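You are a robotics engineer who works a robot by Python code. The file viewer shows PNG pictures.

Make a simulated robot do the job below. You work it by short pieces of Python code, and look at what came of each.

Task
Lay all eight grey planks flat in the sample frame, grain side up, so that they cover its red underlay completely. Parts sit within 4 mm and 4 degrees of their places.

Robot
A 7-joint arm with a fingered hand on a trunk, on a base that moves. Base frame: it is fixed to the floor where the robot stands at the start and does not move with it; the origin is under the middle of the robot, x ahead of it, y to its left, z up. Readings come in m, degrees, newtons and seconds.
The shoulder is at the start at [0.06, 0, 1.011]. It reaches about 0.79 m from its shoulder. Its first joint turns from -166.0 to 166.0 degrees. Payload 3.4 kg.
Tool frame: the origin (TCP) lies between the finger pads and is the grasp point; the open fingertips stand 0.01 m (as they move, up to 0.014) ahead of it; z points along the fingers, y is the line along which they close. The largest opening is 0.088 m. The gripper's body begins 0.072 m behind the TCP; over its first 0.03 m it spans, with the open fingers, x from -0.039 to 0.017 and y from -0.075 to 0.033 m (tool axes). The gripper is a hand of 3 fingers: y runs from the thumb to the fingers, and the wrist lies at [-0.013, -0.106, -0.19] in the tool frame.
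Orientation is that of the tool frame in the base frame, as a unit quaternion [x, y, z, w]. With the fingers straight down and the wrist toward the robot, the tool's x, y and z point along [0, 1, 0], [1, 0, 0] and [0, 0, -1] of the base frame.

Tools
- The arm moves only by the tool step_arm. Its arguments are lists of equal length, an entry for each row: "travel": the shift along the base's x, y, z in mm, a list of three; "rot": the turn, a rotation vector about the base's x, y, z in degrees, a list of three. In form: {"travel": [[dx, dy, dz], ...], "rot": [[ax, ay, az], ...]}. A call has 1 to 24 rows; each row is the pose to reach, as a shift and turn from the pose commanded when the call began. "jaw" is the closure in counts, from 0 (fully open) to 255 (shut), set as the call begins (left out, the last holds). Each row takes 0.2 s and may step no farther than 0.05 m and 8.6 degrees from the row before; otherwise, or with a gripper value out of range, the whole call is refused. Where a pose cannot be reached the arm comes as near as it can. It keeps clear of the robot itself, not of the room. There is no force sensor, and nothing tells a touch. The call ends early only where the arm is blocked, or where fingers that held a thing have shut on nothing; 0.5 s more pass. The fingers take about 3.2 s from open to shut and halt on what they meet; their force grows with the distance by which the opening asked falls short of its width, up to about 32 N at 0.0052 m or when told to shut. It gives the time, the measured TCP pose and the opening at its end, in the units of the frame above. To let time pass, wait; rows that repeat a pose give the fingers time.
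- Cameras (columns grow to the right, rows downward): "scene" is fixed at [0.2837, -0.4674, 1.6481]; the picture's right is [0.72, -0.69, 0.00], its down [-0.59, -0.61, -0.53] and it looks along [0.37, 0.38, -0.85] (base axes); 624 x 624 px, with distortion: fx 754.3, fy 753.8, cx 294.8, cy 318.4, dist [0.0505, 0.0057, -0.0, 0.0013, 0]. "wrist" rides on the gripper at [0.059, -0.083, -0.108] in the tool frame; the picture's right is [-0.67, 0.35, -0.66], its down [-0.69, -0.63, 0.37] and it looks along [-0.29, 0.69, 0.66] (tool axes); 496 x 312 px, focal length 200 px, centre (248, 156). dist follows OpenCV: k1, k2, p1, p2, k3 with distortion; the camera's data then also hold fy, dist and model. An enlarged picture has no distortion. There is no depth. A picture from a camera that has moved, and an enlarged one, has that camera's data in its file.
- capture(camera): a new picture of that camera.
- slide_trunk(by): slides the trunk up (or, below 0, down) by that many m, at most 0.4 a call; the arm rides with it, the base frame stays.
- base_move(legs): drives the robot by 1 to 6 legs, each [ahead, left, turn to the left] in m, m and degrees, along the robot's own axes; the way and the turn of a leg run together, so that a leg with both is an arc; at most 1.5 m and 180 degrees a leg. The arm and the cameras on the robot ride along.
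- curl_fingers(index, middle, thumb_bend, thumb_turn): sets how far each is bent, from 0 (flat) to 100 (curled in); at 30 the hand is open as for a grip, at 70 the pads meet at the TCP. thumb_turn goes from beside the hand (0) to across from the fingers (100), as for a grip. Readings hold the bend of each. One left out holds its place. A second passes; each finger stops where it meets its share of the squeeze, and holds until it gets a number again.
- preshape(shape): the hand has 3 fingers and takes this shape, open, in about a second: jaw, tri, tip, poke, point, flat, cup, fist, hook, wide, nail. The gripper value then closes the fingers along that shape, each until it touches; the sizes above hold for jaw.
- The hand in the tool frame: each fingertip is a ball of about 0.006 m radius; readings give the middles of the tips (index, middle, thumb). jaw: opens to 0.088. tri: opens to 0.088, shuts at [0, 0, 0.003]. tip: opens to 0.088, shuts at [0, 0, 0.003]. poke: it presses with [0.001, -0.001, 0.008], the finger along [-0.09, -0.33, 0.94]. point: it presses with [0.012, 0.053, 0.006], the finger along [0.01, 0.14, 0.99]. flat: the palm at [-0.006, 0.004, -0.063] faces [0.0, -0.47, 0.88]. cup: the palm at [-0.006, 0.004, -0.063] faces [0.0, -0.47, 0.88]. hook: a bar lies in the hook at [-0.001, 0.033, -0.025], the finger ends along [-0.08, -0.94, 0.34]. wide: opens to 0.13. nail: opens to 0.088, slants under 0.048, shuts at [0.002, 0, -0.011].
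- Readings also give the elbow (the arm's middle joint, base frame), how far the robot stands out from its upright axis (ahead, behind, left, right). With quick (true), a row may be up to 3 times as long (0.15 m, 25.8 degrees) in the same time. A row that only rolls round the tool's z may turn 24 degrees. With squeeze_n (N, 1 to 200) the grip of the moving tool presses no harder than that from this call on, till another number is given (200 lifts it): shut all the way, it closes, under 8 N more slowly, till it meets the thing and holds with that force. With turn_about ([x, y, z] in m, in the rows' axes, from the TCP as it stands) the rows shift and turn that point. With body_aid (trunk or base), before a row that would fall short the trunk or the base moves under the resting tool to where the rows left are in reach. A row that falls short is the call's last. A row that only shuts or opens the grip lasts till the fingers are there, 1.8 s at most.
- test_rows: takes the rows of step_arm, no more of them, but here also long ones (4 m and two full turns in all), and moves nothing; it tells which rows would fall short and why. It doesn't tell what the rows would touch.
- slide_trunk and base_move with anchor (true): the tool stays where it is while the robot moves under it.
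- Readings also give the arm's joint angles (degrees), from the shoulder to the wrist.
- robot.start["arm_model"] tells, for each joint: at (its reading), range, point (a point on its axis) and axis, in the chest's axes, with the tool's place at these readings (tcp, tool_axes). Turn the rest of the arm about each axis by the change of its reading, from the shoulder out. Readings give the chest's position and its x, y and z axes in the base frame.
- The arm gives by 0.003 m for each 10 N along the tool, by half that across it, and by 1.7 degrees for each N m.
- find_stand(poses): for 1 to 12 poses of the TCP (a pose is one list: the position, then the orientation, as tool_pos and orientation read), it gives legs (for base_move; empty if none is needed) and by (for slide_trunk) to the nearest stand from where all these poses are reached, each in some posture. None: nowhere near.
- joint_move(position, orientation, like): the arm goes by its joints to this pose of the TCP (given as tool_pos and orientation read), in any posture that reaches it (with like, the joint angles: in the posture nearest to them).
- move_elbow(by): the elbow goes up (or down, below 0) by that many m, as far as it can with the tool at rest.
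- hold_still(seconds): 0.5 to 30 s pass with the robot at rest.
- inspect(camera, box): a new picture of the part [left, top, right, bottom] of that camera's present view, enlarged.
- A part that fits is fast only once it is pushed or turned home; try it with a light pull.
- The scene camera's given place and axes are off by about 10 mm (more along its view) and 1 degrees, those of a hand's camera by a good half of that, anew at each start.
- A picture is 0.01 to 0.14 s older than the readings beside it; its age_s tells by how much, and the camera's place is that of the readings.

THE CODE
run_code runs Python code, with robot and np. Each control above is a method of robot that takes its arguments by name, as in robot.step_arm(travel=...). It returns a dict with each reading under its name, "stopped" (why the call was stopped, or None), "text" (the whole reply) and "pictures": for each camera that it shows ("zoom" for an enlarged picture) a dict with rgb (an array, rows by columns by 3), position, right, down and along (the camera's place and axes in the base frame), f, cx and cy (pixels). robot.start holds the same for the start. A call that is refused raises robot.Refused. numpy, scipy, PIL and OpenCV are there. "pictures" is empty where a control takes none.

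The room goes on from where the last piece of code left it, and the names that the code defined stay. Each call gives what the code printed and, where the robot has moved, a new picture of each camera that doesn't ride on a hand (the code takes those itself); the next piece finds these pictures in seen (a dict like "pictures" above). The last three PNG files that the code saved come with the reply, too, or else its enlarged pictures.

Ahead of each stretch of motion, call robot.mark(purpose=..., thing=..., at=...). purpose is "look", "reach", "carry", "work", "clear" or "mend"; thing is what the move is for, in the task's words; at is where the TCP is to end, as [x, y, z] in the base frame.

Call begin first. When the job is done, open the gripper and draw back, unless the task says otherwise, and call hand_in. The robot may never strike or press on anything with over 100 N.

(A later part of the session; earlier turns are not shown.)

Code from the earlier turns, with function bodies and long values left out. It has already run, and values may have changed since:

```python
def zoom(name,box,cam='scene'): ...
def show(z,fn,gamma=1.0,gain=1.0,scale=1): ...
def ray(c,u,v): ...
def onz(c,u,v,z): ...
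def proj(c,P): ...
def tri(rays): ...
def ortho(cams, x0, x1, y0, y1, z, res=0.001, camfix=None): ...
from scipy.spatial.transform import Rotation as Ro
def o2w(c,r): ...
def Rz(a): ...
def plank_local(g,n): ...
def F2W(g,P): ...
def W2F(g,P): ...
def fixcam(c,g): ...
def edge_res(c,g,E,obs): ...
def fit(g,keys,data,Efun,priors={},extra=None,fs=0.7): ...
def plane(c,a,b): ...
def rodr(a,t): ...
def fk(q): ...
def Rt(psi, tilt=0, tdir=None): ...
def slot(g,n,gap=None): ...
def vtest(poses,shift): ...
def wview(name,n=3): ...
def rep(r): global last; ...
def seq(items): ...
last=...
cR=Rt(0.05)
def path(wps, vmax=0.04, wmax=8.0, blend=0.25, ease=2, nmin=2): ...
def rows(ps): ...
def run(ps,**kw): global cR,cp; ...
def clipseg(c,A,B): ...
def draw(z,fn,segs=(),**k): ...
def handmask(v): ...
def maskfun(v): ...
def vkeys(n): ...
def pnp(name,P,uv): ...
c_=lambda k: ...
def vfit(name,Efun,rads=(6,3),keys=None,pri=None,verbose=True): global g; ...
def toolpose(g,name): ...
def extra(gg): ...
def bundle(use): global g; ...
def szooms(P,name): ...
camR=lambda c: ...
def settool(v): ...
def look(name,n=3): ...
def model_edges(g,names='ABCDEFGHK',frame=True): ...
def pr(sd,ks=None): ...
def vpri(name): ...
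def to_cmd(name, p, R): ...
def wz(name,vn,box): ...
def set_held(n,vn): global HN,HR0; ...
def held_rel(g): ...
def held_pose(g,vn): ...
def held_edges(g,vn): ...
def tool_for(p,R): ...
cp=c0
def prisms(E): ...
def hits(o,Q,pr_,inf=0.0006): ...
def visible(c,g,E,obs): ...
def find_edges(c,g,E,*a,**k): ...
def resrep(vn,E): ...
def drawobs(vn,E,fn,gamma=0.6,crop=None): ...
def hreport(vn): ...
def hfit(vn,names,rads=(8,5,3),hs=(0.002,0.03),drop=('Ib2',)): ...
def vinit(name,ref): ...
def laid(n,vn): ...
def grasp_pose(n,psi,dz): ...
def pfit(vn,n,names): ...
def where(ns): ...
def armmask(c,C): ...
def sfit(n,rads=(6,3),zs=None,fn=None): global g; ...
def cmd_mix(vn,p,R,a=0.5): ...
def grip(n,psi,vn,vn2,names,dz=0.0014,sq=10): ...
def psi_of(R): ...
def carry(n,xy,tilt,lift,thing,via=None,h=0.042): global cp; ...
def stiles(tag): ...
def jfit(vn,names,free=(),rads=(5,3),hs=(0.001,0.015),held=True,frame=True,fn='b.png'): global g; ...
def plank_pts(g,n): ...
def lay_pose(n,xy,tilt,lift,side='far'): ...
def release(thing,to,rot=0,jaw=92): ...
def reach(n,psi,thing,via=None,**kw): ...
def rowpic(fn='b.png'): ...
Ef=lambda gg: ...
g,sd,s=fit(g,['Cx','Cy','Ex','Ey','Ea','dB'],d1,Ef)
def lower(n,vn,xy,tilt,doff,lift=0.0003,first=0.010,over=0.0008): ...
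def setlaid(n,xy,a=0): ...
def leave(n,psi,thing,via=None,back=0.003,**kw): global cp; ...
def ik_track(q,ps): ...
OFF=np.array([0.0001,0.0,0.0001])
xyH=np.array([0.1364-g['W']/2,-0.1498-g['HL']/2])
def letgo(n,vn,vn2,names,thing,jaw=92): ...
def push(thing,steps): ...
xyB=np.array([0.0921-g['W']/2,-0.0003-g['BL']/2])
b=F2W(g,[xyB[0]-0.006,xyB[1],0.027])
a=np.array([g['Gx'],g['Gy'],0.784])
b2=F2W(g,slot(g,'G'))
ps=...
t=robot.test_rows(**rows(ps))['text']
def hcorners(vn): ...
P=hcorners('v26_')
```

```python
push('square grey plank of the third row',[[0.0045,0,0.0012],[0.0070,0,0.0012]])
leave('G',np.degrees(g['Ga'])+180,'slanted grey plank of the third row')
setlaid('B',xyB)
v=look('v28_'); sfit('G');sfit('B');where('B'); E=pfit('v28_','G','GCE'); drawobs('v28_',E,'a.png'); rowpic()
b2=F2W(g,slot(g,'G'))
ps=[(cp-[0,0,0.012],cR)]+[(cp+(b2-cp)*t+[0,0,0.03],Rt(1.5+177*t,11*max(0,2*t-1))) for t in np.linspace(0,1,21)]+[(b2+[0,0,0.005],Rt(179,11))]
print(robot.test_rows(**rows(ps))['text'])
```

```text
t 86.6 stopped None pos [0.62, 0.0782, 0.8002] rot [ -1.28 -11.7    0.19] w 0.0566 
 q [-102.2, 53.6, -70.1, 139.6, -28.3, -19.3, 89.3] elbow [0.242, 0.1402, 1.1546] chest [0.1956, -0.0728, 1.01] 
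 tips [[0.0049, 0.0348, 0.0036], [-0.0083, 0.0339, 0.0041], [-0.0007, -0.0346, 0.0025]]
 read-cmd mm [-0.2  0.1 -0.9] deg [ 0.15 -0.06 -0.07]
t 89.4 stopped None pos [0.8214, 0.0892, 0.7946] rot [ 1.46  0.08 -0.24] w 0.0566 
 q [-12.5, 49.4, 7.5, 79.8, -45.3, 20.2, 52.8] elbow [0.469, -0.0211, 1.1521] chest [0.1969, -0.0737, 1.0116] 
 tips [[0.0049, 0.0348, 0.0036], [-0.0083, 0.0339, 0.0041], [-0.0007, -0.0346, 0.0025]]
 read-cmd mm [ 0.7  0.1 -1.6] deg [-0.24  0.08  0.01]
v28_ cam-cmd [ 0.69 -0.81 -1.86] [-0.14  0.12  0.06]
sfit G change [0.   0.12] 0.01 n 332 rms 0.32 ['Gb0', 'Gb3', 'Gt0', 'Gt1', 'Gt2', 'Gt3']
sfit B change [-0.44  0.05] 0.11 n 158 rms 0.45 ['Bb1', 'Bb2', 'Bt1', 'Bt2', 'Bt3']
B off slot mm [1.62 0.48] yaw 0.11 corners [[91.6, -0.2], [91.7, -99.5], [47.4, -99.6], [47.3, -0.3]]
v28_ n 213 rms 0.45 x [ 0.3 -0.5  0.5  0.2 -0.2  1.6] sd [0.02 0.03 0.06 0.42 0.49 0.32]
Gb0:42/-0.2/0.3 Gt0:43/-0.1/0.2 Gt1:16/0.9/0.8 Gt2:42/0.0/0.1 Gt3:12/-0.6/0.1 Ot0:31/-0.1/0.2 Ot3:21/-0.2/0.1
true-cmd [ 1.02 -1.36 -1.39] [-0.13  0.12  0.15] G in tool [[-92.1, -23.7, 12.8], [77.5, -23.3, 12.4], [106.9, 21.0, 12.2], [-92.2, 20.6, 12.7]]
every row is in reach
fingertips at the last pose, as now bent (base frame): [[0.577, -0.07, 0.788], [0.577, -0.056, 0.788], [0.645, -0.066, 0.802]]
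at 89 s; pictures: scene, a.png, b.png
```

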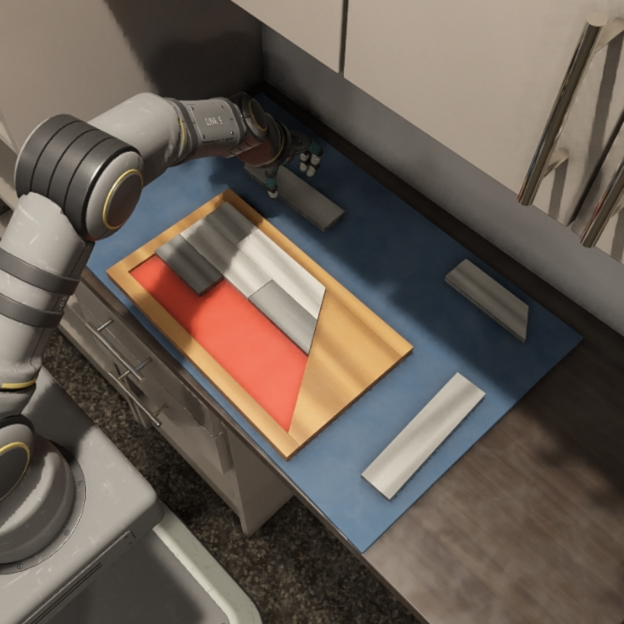

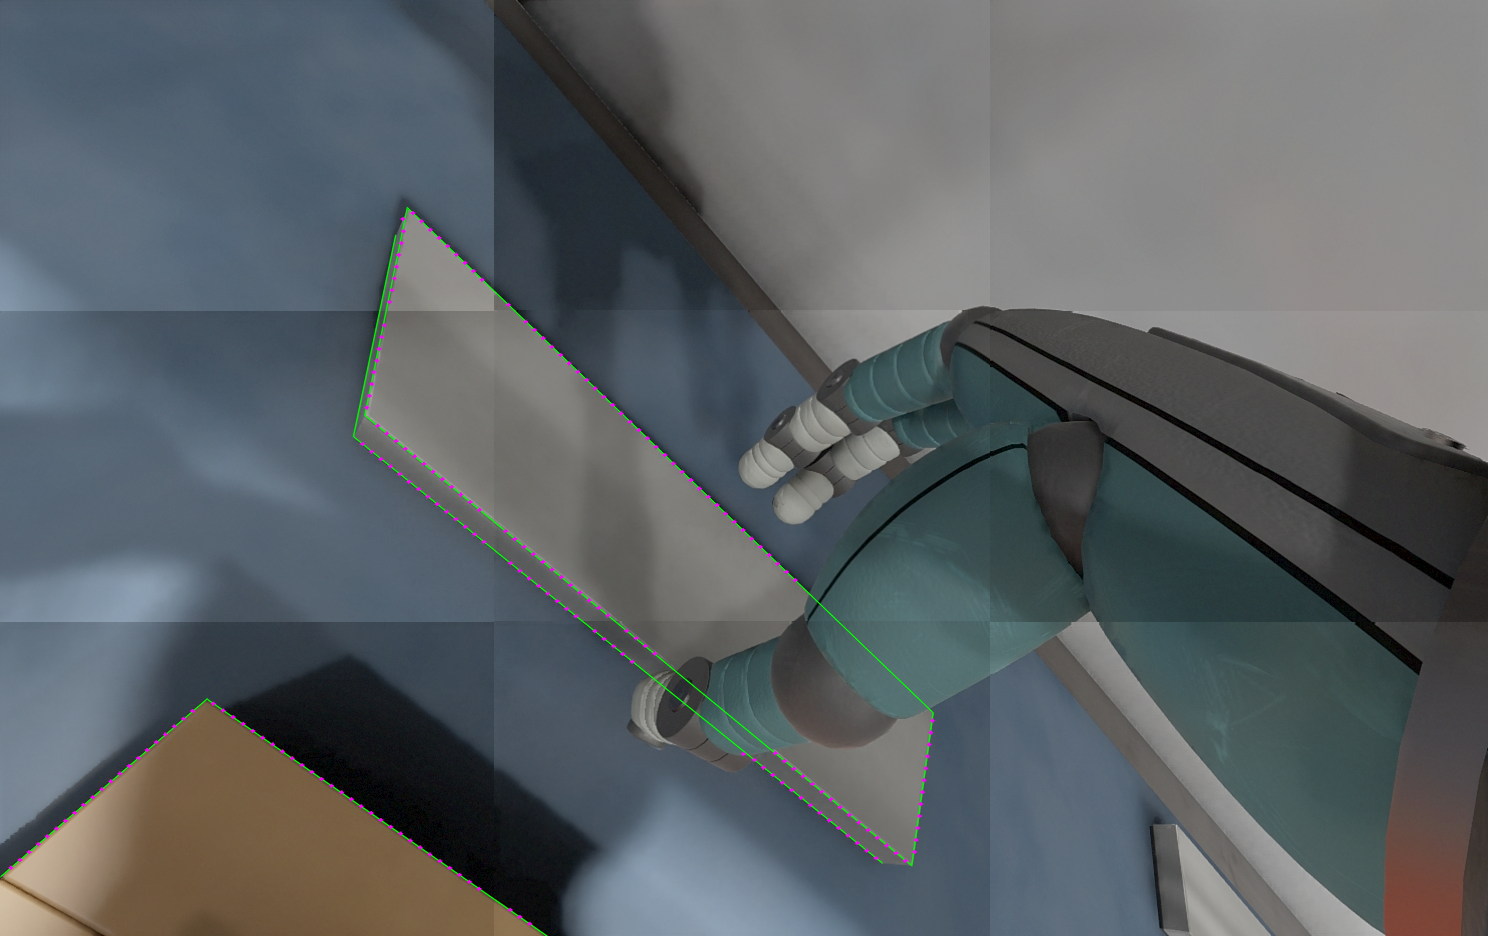

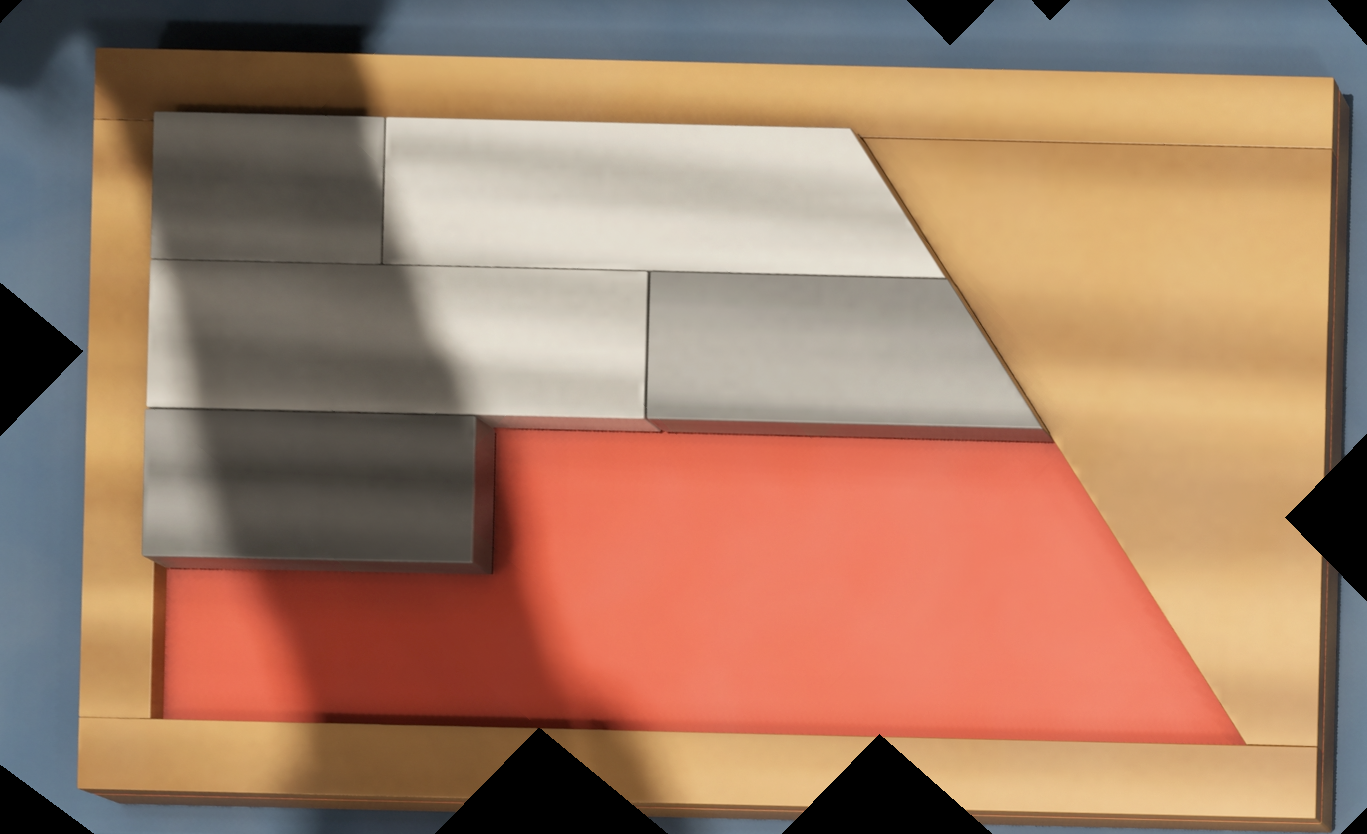

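```python
grip('G',np.degrees(g['Ga'])+180,'v28_','v29_','GCE',dz=0.0014)
assert 0.033<last['width']<0.047 and g['h2']<0.003
xyG=np.array([0.0919-g['W']/2,-0.0996-g['GL']/2])
carry('G',xyG+[-0.005,-0.002],11,0.014,'slanted grey plank of the third row',via=90)
v=look('v30_'); hfit('v30_','CEAHB',rads=(12,7,4)); E=jfit('v30_','CEAHB'); drawobs('v30_',E,'a.png')
```

```text
t 90.8 stopped None pos [0.8211, 0.088, 0.7847] rot [ 1.46  0.08 -0.24] w 0.0566 
 q [-13.7, 50.7, 6.0, 79.7, -45.8, 18.9, 54.3] elbow [0.4717, -0.0193, 1.1477] chest [0.197, -0.0737, 1.0116] 
 tips [[0.0049, 0.0348, 0.0036], [-0.0083, 0.0339, 0.0041], [-0.0007, -0.0346, 0.0025]]
 read-cmd mm [ 0.9 -1.9  0.3] deg [-0.33  0.16  0.1 ]
t 92.3 stopped None pos [0.821, 0.088, 0.7846] rot [ 1.46  0.08 -0.24] w 0.0389 
 q [-13.7, 50.8, 6.0, 79.7, -45.8, 18.8, 54.3] elbow [0.4717, -0.0193, 1.1477] chest [0.197, -0.0737, 1.0116] 
 tips [[0.005, 0.0249, 0.0029], [-0.0099, 0.0251, 0.003], [0.0002, -0.0267, 0.0019]]
 read-cmd mm [ 0.8 -1.9  0.2] deg [-0.33  0.16  0.1 ]
v29_ cam-cmd [-0.67 -1.51 -0.66] [-0.25  0.33  0.25]
v29_ n 215 rms 0.49 x [    1.3     0.3    -0.2     0.4    -0.1    -0.3   819.5    87.3 -3119.7] sd [0.03 0.04 0.08 0.47 0.49 0.45 0.05 0.08 0.7 ]
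Gb0:45/-0.0/0.5 Gt0:46/0.2/0.4 Gt1:16/-0.2/0.5 Gt2:32/0.2/0.2 Gt3:13/-0.2/0.1 Ot0:33/0.1/0.3 Ot3:24/0.0/0.2
G in tool [[-93.4, -24.1, 1.5], [76.2, -23.1, 1.1], [105.5, 21.4, 0.9], [-93.6, 20.3, 1.3]] true-cmd [ 0.64 -1.21 -0.84]
t 93.4 stopped None pos [0.8203, 0.0898, 0.803] rot [ 1.46  0.08 -0.24] w 0.039 
 q [-12.3, 48.3, 7.9, 80.3, -44.6, 20.8, 52.1] elbow [0.4681, -0.024, 1.1574] chest [0.197, -0.0737, 1.0116] 
 tips [[0.005, 0.0249, 0.0029], [-0.0099, 0.0251, 0.003], [0.0002, -0.0274, 0.0033]]
 read-cmd mm [ 0.1 -0.1 -0.4] deg [-0.33  0.16  0.1 ]
t 98.5 stopped None pos [0.6024, -0.0663, 0.8129] rot [178.78 -11.37   0.04] w 0.0387 
 q [53.1, 72.9, 80.1, 102.4, -56.2, 94.7, -134.0] elbow [0.4343, -0.2542, 1.081] chest [0.1963, -0.0737, 1.011] 
 tips [[0.005, 0.0249, 0.0029], [-0.0106, 0.0247, 0.0031], [0.0002, -0.0274, 0.0033]]
 read-cmd mm [ 0.2  1.4 -0.3] deg [ 0.21 -0.12 -0.16]
v30_ cam-cmd [-0.64  1.44 -0.24] [ 0.21 -0.01 -0.13]
v30_ n 465 rms 0.62 x [-0.1 -0.7 -0.2 -1.5  0.7  0.8 -1.6 -1.9  1.  22.9 12.  -0.8] sd [0.04 0.04 0.05 0.25 0.44 0.27 0.09 0.11 0.14 3.34 2.   1.38]
At2:13/0.3/0.7 Bb1:2/0.6/0.1 Bt1:3/1.5/0.2 Bt2:12/0.3/0.2 Bt3:3/-0.8/0.1 Et1:13/-2.2/0.2 Gb0:43/-0.6/0.6 Gt0:46/0.4/0.4 Gt1:16/0.1/0.2 Gt2:32/-0.2/0.6 Gt3:12/0.5/0.8 Ht1:24/0.1/1.0 Ht2:36/-0.6/0.6 Ib3:8/-0.1/0.0 It1:46/0.5/0.8 It2:47/0.5/0.2 It3:9/-0.1/0.0 Ot1:24/-0.1/0.1 Ot2:48/0.1/0.1 Ot3:16/-0.6/0.1
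held: centre-slot [-5.78  0.16 19.43] yaw,pitch(y),roll(x) [ -0.06 -12.29  -0.57] 
 bottom corners [[86.1, -100.7, 23.5], [85.6, -270.3, 25.1], [42.2, -299.8, 16.0], [42.8, -100.7, 14.0]]
 tips [[36.2, -199.5, 22.0], [36.4, -183.9, 21.9], [87.6, -194.5, 31.8]] true-cmd [-0.74  0.7  -0.42] [ 0.12  0.03 -0.08]
rms 0.49 frame change [np.float64(0.03), np.float64(0.03), np.float64(-0.02)]
At2:13/0.2/0.7 Bb1:2/0.3/0.1 Bt1:3/1.2/0.2 Bt2:12/0.3/0.1 Bt3:3/-0.9/0.1 Et1:10/-2.6/0.1 Gb0:43/-0.8/0.7 Gt0:46/0.2/0.4 Gt1:16/0.3/0.2 Gt2:33/-0.3/0.6 Gt3:12/-0.3/0.7 Ht1:23/-0.2/0.8 Ht2:37/-0.9/0.7 Ib3:8/-0.1/0.1 It1:45/0.5/0.7 It2:47/0.5/0.2 It3:9/0.2/0.0 Ot1:24/-0.1/0.1 Ot2:49/0.0/0.2 Ot3:16/-0.4/0.1
At3:24/0.8/0.2 Bb2:35/-2.1/0.1 Bt2:39/0.4/0.1 Bt3:14/-0.2/0.4 Ct0:5/0.1/0.0 Ct3:13/0.6/0.1 Et0:1/-0.2/0.0 Et1:6/-0.3/0.8 Gt0:7/0.4/0.1 Gt2:20/0.2/0.4 Gt3:26/0.7/0.8 Ib3:16/-0.2/0.1 It1:8/-0.5/0.9 It2:48/-0.1/0.1 It3:16/-0.2/0.1 Ot0:76/0.0/0.1 Ot1:70/-0.3/0.2 Ot2:38/0.0/0.1 Ot3:72/-0.2/0.2
held: centre-slot [-5.96 -0.14 19.12] yaw,pitch(y),roll(x) [ -0.16 -12.28  -0.5 ] 
 bottom corners [[86.1, -101.1, 23.3], [85.3, -270.7, 24.7], [41.8, -300.1, 15.5], [42.8, -100.9, 13.9]]
 tips [[36.1, -199.6, 21.9], [36.3, -184.0, 21.8], [87.5, -194.7, 31.7]] true-cmd [-0.81  0.58 -0.52] [ 0.15  0.03 -0.11]
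at 99 s; pictures: scene, b.png, a.png
```

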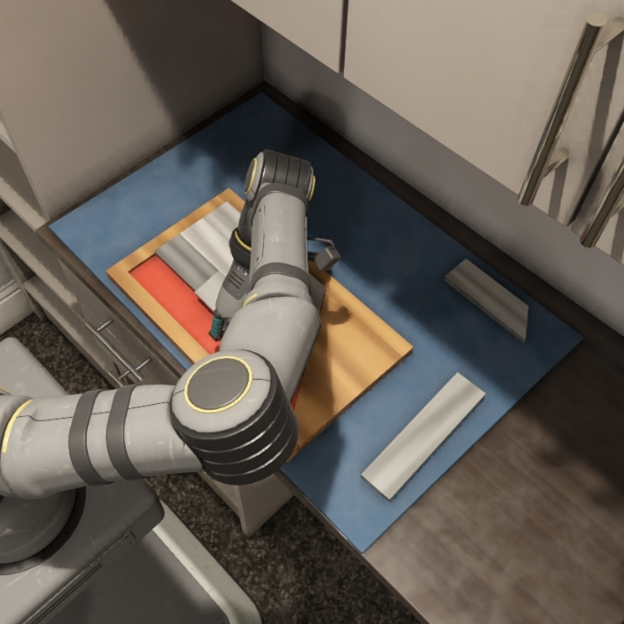

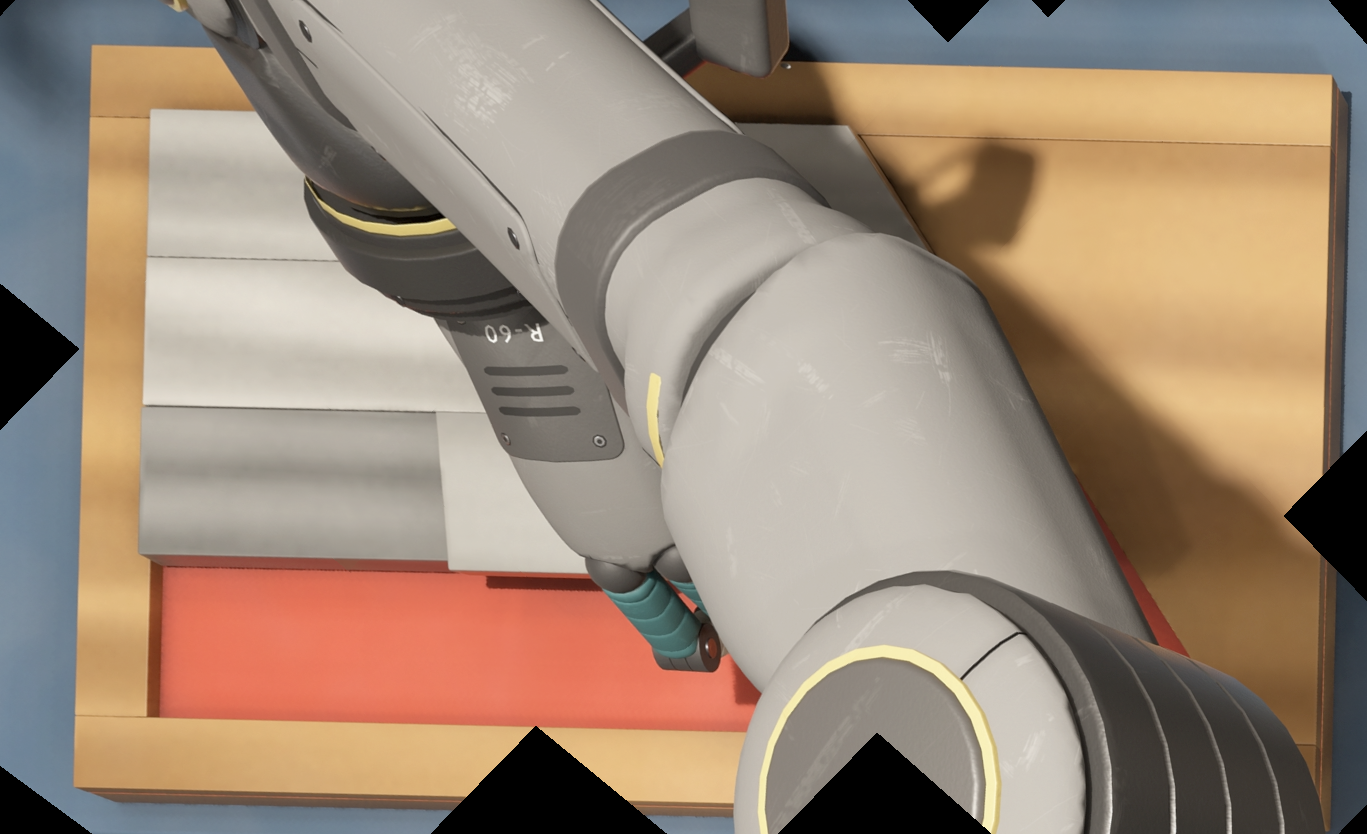

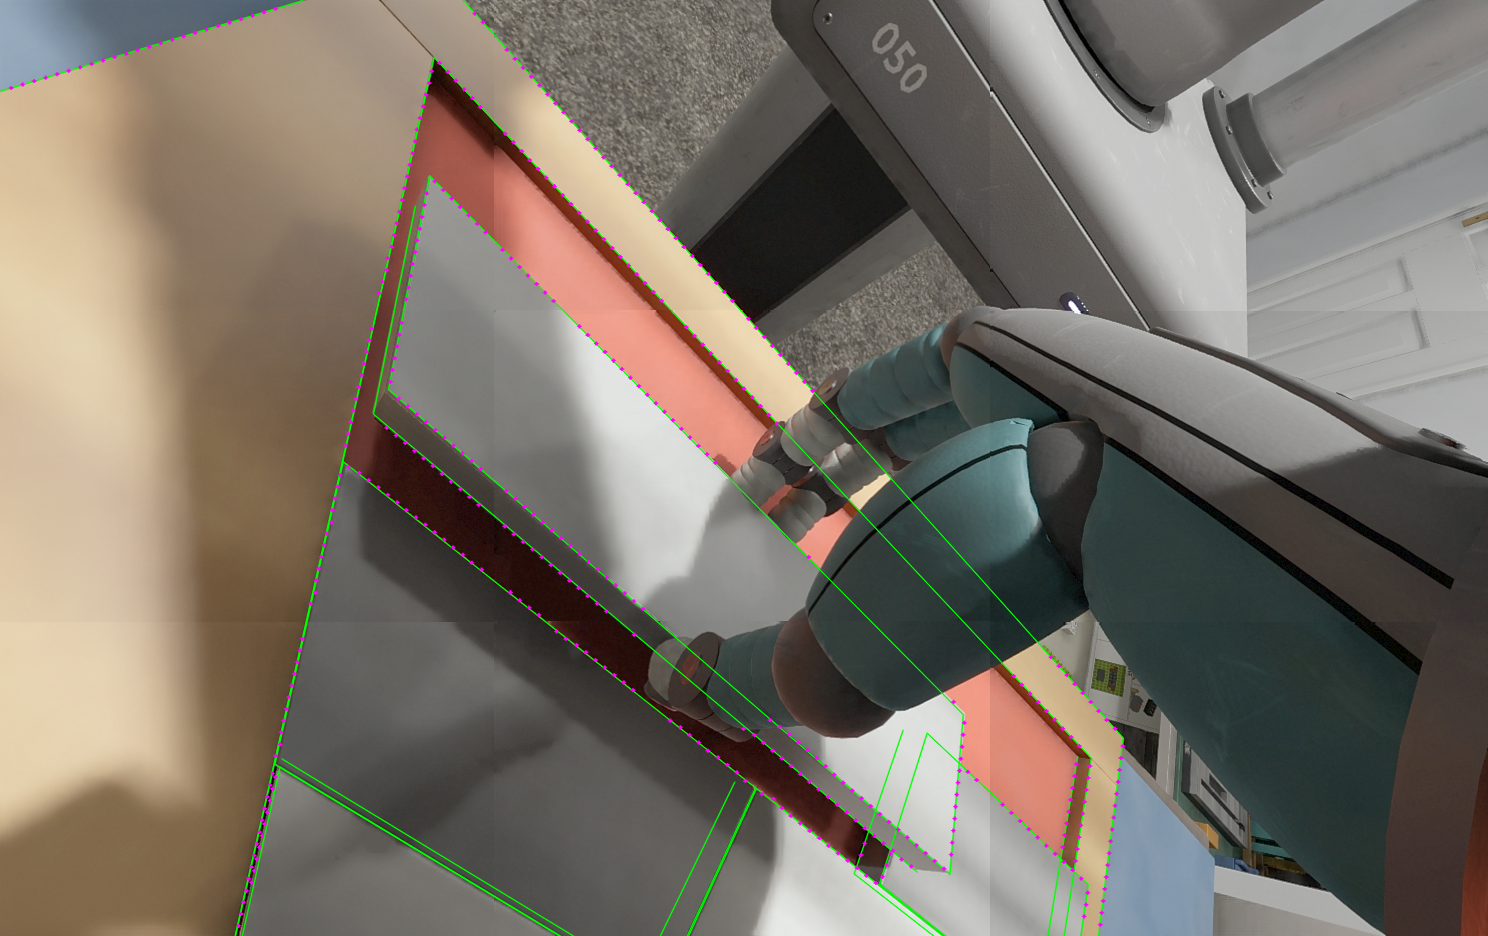

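```python
lower('G','v30_',xyG+[-0.002,-0.0010],11.5,[-0.0033,-0.0011],first=0.0115,over=0.0005)
v=look('v31_'); vinit('v31_','v30_'); hfit('v31_','CEAHB',hs=(0.0005,0.02)); E=jfit('v31_','CEAHB')
P=hcorners('v31_'); gr=P[1:3,1]-(-g['Lb']+g['k']*(P[1:3,0]+[0.001,0])); print('right gaps',gr)
if P[:2,0].max()<0.0912 and P[[0,3],1].max()<-0.0996 and gr.min()>0 and P[2:,2].max()<0.004:
    tp=letgo('G','v31_','v32_','CEAHB','slanted grey plank of the third row')
```

```text
t 100.4 stopped None pos [0.6064, -0.0673, 0.8007] rot [179.22 -10.23   0.42] w 0.0384 
 q [51.5, 74.3, 78.1, 100.3, -56.9, 94.6, -135.4] elbow [0.4399, -0.2512, 1.0748] chest [0.1963, -0.0737, 1.011] 
 tips [[0.0047, 0.0247, 0.0042], [-0.0093, 0.0253, 0.0031], [0.0002, -0.0274, 0.0033]]
 read-cmd mm [0.5 0.1 0.6] deg [-0.04  0.23  0.05]
v31_ cam-cmd [0.39 0.47 0.54] [-0.2   0.25  0.09]
v31_ n 429 rms 0.5 x [-1.  -0.4 -0.6 -0.5  0.   0.4 -1.6 -2.   1.1 22.5  5.4  3.8] sd [0.04 0.04 0.06 0.27 0.45 0.27 0.08 0.07 0.1  2.78 1.68 1.19]
At2:13/0.2/0.1 Bt2:16/0.1/0.2 Bt3:3/-1.3/0.1 Gb0:44/-0.7/0.5 Gt0:46/0.2/0.4 Gt1:16/0.0/0.4 Gt2:34/-0.5/0.6 Gt3:12/-0.0/0.7 Ht1:26/-0.1/0.1 Ht2:34/0.1/0.6 Ib3:8/-0.0/0.0 It1:38/0.5/0.9 It2:49/0.3/0.2 It3:9/-0.0/0.1 Ot1:5/-0.8/0.0 Ot2:48/-0.0/0.2 Ot3:16/-0.5/0.1
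held: centre-slot [-1.8  -0.08  6.57] yaw,pitch(y),roll(x) [  0.06 -11.25   0.05] 
 bottom corners [[89.6, -100.8, 11.1], [89.8, -270.4, 11.0], [46.4, -300.0, 2.3], [46.1, -100.9, 2.5]]
 tips [[40.5, -199.6, 8.4], [39.5, -185.6, 9.5], [91.5, -194.5, 18.6]] true-cmd [-0.6   0.09 -0.08] [-0.23  0.25  0.12]
rms 0.47 frame change [np.float64(0.0), np.float64(0.01), np.float64(-0.05)]
At2:13/-0.0/0.1 Bt2:16/0.1/0.2 Bt3:3/-1.1/0.1 Gb0:44/-0.6/0.4 Gt0:46/0.2/0.3 Gt1:16/0.2/0.3 Gt2:34/-0.4/0.6 Gt3:12/-0.6/0.8 Ht1:26/-0.3/0.1 Ht2:34/-0.1/0.6 Ib3:8/-0.0/0.1 It1:36/0.6/0.8 It2:49/0.3/0.2 It3:9/0.2/0.1 Ot1:4/-0.8/0.1 Ot2:48/-0.0/0.1 Ot3:16/-0.3/0.0
At2:5/0.2/0.0 At3:24/0.8/0.1 Bb2:39/-2.1/0.1 Bt2:43/0.4/0.1 Bt3:14/-0.2/0.4 Ct0:8/0.1/0.0 Ct3:13/0.6/0.1 Gt0:8/0.9/0.6 Gt2:19/0.1/0.5 Gt3:16/1.8/0.9 Ib3:16/-0.1/0.1 It2:49/-0.1/0.2 It3:16/-0.1/0.1 Ot0:76/-0.2/0.3 Ot1:69/-0.3/0.2 Ot2:36/0.1/0.1 Ot3:72/-0.1/0.2
held: centre-slot [-1.78 -0.1   6.57] yaw,pitch(y),roll(x) [  0.14 -11.36  -0.09] 
 bottom corners [[89.5, -100.8, 11.0], [89.9, -270.4, 11.2], [46.5, -300.1, 2.6], [46.1, -100.9, 2.2]]
 tips [[40.4, -199.6, 8.4], [39.5, -185.6, 9.5], [91.5, -194.6, 18.5]] true-cmd [-0.62  0.07 -0.11] [-0.23  0.27  0.12]
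right gaps [0.0003 0.0002]
t 101.6 stopped None pos [0.6062, -0.0669, 0.8007] rot [179.22 -10.23   0.42] w 0.0553 
 q [51.4, 74.3, 78.1, 100.3, -56.8, 94.5, -135.3] elbow [0.4399, -0.2512, 1.0748] chest [0.1963, -0.0737, 1.011] 
 tips [[0.0052, 0.034, 0.0032], [-0.0088, 0.0335, 0.0031], [-0.0006, -0.0353, 0.0022]]
 read-cmd mm [0.3 0.5 0.6] deg [-0.04  0.23  0.05]
v32_ cam-cmd [0.21 0.79 0.54] [-0.19  0.24  0.1 ]
rms 0.52 frame change [np.float64(-0.0), np.float64(-0.01), np.float64(-0.01)]
At2:13/0.4/0.1 Bt1:8/-2.1/1.4 Bt2:17/0.1/0.1 Bt3:3/-1.0/0.1 Et1:14/-2.5/0.0 Gt0:44/0.9/0.5 Gt1:17/0.3/1.2 Gt2:43/0.4/0.2 Gt3:13/-1.0/0.2 Ht1:26/0.0/0.2 Ht2:31/0.1/0.2 Ib3:8/-0.0/0.0 It1:46/0.2/1.0 It2:50/0.3/0.1 It3:9/-0.0/0.1 Ot1:4/-1.1/0.0 Ot2:49/-0.2/0.1 Ot3:16/-0.3/0.1
At2:5/-0.1/0.0 At3:24/0.8/0.1 Bb2:41/-2.1/0.1 Bt1:19/0.2/0.2 Bt2:43/0.4/0.1 Bt3:14/-0.2/0.4 Ct0:8/0.1/0.0 Ct3:13/0.6/0.1 Gb2:17/-2.0/0.2 Gt0:4/-0.0/0.0 Gt2:19/0.5/0.6 Gt3:18/1.4/0.2 Ib3:16/-0.2/0.0 It2:49/-0.1/0.1 It3:16/-0.1/0.1 Ot0:76/-0.2/0.1 Ot1:69/-0.3/0.2 Ot2:36/0.1/0.1 Ot3:72/-0.2/0.2
G off slot mm [-0.42  0.  ] yaw -0.39 corners [[90.2, -100.9], [89.1, -270.5], [44.6, -299.8], [45.9, -100.6]]
[[  31.0248 -199.7508    7.8643]
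 [  31.3268 -185.7476    8.1412]
 [  98.9748 -193.1993   21.1685]]
at 102 s; pictures: scene, b.png, a.png
```

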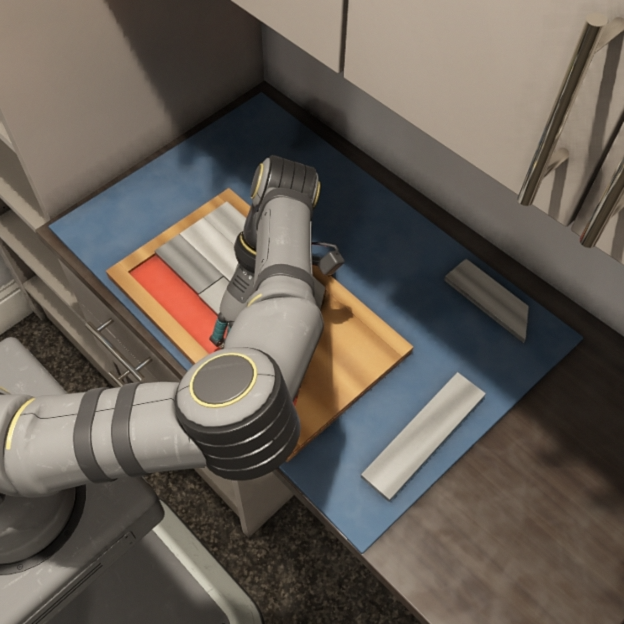

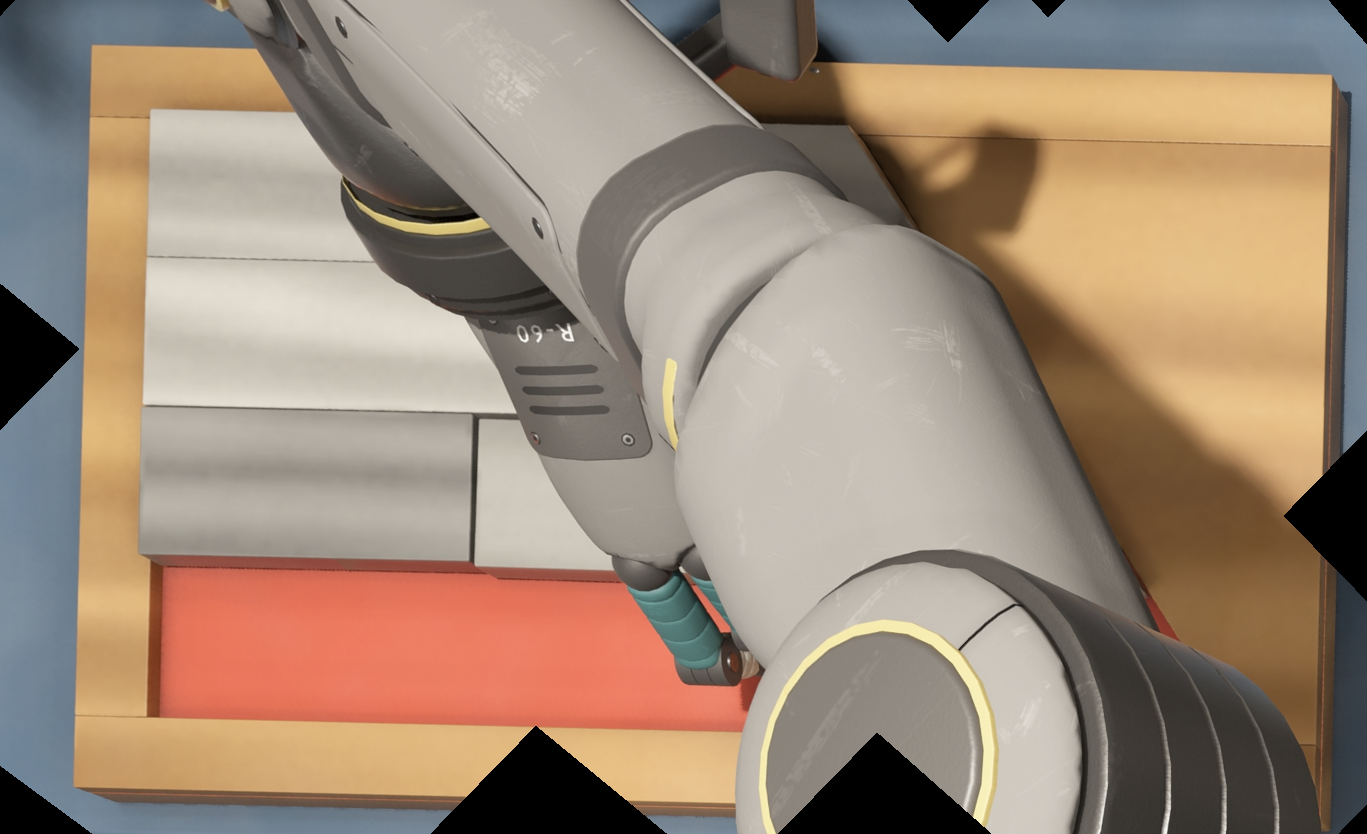

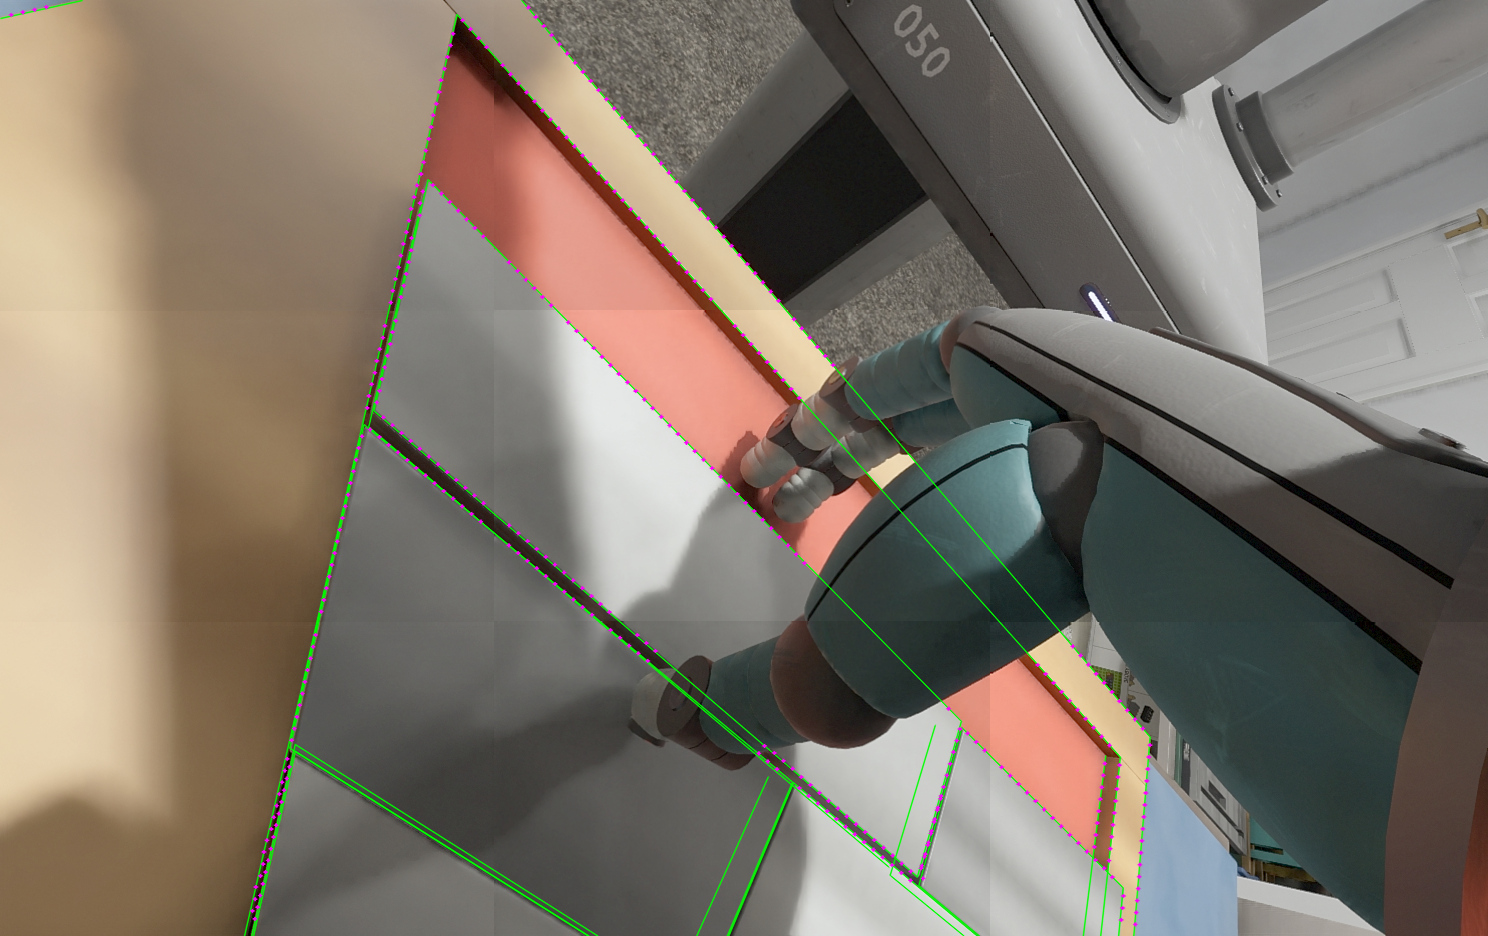

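```python
push('slanted grey plank of the third row',[[0.005,0,0.0003],[0.009,0.0001,0.0003],[0.0123,0.0011,0.0003]])
leave('F',np.degrees(g['Fa']),'slanted grey plank of the near row',via=89)
setlaid('G',xyG+[0,-0.0004])
v=look('v33_'); sfit('F');sfit('G');where('G'); E=pfit('v33_','F','FD'); drawobs('v33_',E,'a.png'); rowpic()
bF=F2W(g,slot(g,'F'));bD=F2W(g,slot(g,'D'));aD=np.array([g['Dx'],g['Dy'],0.784])
for sh in ([0.10,0,0],[0.08,0,0]):
    sh=np.array(sh)
    ps=[(cp-[0,0,0.012],cR),(cp+[0,0,0.03],cR),((cp+bF+sh)/2+[0,0,0.03],Rt(-1,5)),(bF+sh+[0,0,0.03],Rt(-1.4,11)),(bF+sh+[0,0,0.008],Rt(-1.4,11)),(bF+sh+[0,0,0.03],Rt(-1.4,7))]
    ps+=[(bF+(aD-bF)*t+sh+[0,0,0.04],Rt(-88*t)) for t in (0.25,0.5,0.75,1)]+[(aD+sh,Rt(-88))]+[(aD+(bD-aD)*t+sh+[0,0,0.04],Rt(-88+87*t,11*t)) for t in (0,0.25,0.5,0.75,1)]+[(bD+sh+[0,0,0.008],Rt(-1.4,11))]
    print(robot.test_rows(**rows(ps))['text'])
```

```text
t 102.6 stopped None pos [0.6176, -0.0665, 0.8006] rot [179.23 -10.15   0.5 ] w 0.0565 
 q [49.3, 74.7, 77.5, 96.7, -56.8, 95.4, -136.6] elbow [0.4454, -0.2438, 1.0707] chest [0.1961, -0.0737, 1.011] 
 tips [[0.005, 0.0345, 0.0026], [-0.0088, 0.0348, 0.0031], [-0.0006, -0.0353, 0.0022]]
 read-cmd mm [-0.7  0.1  0.2] deg [0.04 0.31 0.06]
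t 103.4 stopped None pos [0.6155, -0.0661, 0.8135] rot [179.12 -10.14   0.17] w 0.0581 
 q [50.4, 74.5, 79.9, 97.6, -56.5, 97.0, -135.6] elbow [0.4472, -0.249, 1.0734] chest [0.1967, -0.0741, 1.0105] 
 tips [[0.0045, 0.0343, 0.004], [-0.0089, 0.0341, 0.0036], [-0.0006, -0.0353, 0.0022]]
 read-cmd mm [ 0.2  0.5 -0.9] deg [-0.28  0.32 -0.05]
Traceback (most recent call last):
  File "code54", line 3, in <module>
    leave('F',np.degrees(g['Fa']),'slanted grey plank of the near row',via=89)
    ~~~~~^^^^^^^^^^^^^^^^^^^^^^^^^^^^^^^^^^^^^^^^^^^^^^^^^^^^^^^^^^^^^^^^^^^^^
  File "code42", line 15, in leave
    run(ps,**kw)
    ~~~^^^^^^^^^
  File "code13", line 30, in run
    if not t.startswith('every'): raise RuntimeError(t)
                                  ^^^^^^^^^^^^^^^^^^^^^
RuntimeError: would fall short: row 23 (row 23: the arm is stretched; short by 0.019 m and 321.0 degrees; another posture of the arm reaches the last pose; with body_aid the robot looks for a place from which the rows are in reach)
fingertips at the last pose, as now bent (base frame): [[0.915, -0.239, 0.792], [0.915, -0.253, 0.793], [0.846, -0.243, 0.793]]
at 103 s; pictures: scene
```

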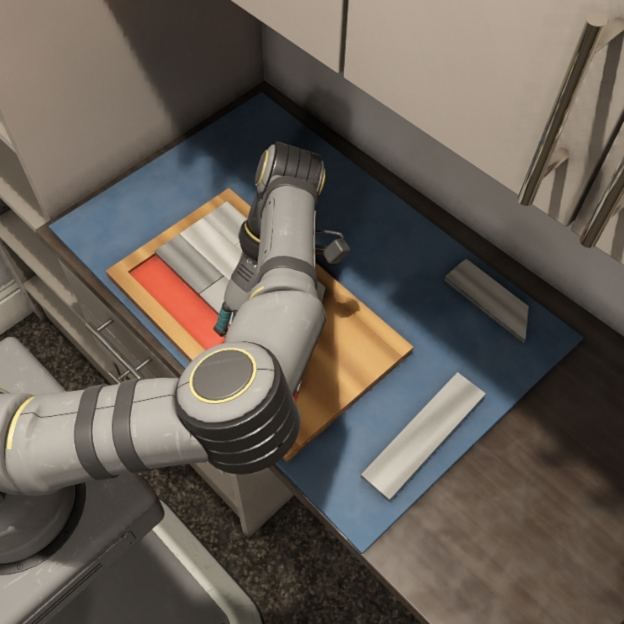

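```python
def rows(ps):
    ro=[];prev=np.zeros(3)
    for p,R in ps:
        v_=Ro.from_matrix(R@cR.T).as_rotvec(degrees=True); n=np.linalg.norm(v_)
        if n>120 and v_@prev<0: v_=v_-360*v_/n
        ro.append([float(x) for x in v_]);prev=v_
    return dict(travel=[[float(x) for x in (p-cp)*1000] for p,R in ps],rot=ro)
pg,Rg=grasp_pose('F',np.degrees(g['Fa']),0.014); d=cp-pg;d[2]=0;d/=np.linalg.norm(d); pa=pg+0.008*d+[0,0,0.026]
ps=path([(cp-0.008*d+[0,0,0.014],cR),((cp+pa)/2+[0,0,0.017],Rt(89)),(pa,Rg),(pg-OFF,Rg)],vmax=0.032,wmax=8.5,blend=0.5,ease=1.6);print(len(ps))
run(ps)
setlaid('G',xyG+[0,-0.0004])
v=look('v33_'); sfit('F');sfit('G');where('G'); E=pfit('v33_','F','FD'); drawobs('v33_',E,'a.png'); rowpic()
bF=F2W(g,slot(g,'F'));bD=F2W(g,slot(g,'D'));aD=np.array([g['Dx'],g['Dy'],0.784])
for sh in ([0.10,0,0],[0.08,0,0]):
    sh=np.array(sh)
    ps=[(cp-[0,0,0.012],cR),(cp+[0,0,0.03],cR),((cp+bF+sh)/2+[0,0,0.03],Rt(-1,5)),(bF+sh+[0,0,0.03],Rt(-1.4,11)),(bF+sh+[0,0,0.008],Rt(-1.4,11)),(bF+sh+[0,0,0.03],Rt(-1.4,7))]
    ps+=[(bF+(aD-bF)*t+sh+[0,0,0.04],Rt(-88*t)) for t in (0.25,0.5,0.75,1)]+[(aD+sh,Rt(-88))]+[(aD+(bD-aD)*t+sh+[0,0,0.04],Rt(-88+87*t,11*t)) for t in (0,0.25,0.5,0.75,1)]+[(bD+sh+[0,0,0.008],Rt(-1.4,11))]
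    print(robot.test_rows(**rows(ps))['text'])
```

```text
24
t 108.6 stopped None pos [0.8817, -0.2431, 0.7956] rot [-1.3  -0.    0.16] w 0.0581 
 q [37.6, 74.1, 46.1, 47.8, -44.4, 35.0, -3.5] elbow [0.4788, -0.2108, 1.0614] chest [0.197, -0.0742, 1.0107] 
 tips [[0.0045, 0.0343, 0.004], [-0.0089, 0.0341, 0.0036], [-0.0006, -0.0353, 0.0022]]
 read-cmd mm [ 0.6  0.3 -0.6] deg [ 0.16 -0.    0.04]
v33_ cam-cmd [ 2.2   0.44 -1.01] [ 0.24 -0.04  0.21]
sfit F change [ 0.03 -0.11] -0.07 n 140 rms 0.27 ['Fb2', 'Ft0', 'Ft1', 'Ft2']
sfit G change [-0.19  0.01] -0.11 n 22 rms 0.7 ['Gb2', 'Gt2']
G off slot mm [1.67 0.77] yaw -0.11 corners [[91.9, -100.0], [91.6, -269.6], [47.2, -299.1], [47.6, -100.0]]
v33_ n 117 rms 0.55 x [-0.4 -1.  -0.4  0.3  0.  -0.6] sd [0.07 0.06 0.11 0.47 0.49 0.42]
Fb2:31/0.0/0.5 Ft0:26/0.0/0.2 Ft1:8/-0.1/0.1 Ft2:33/0.0/0.5 Ft3:13/-0.5/0.1
true-cmd [ 1.78 -0.52 -1.38] [ 0.25 -0.04  0.17] F in tool [[60.8, 20.2, 12.8], [-48.6, 19.8, 12.3], [-78.0, -24.7, 12.2], [61.0, -24.1, 12.8]]
every row is in reach
fingertips at the last pose, as now bent (base frame): [[0.701, 0.037, 0.803], [0.701, 0.023, 0.804], [0.633, 0.034, 0.791]]
every row is in reach
fingertips at the last pose, as now bent (base frame): [[0.681, 0.037, 0.803], [0.681, 0.023, 0.804], [0.613, 0.034, 0.791]]
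at 109 s; pictures: scene, a.png, b.png
```

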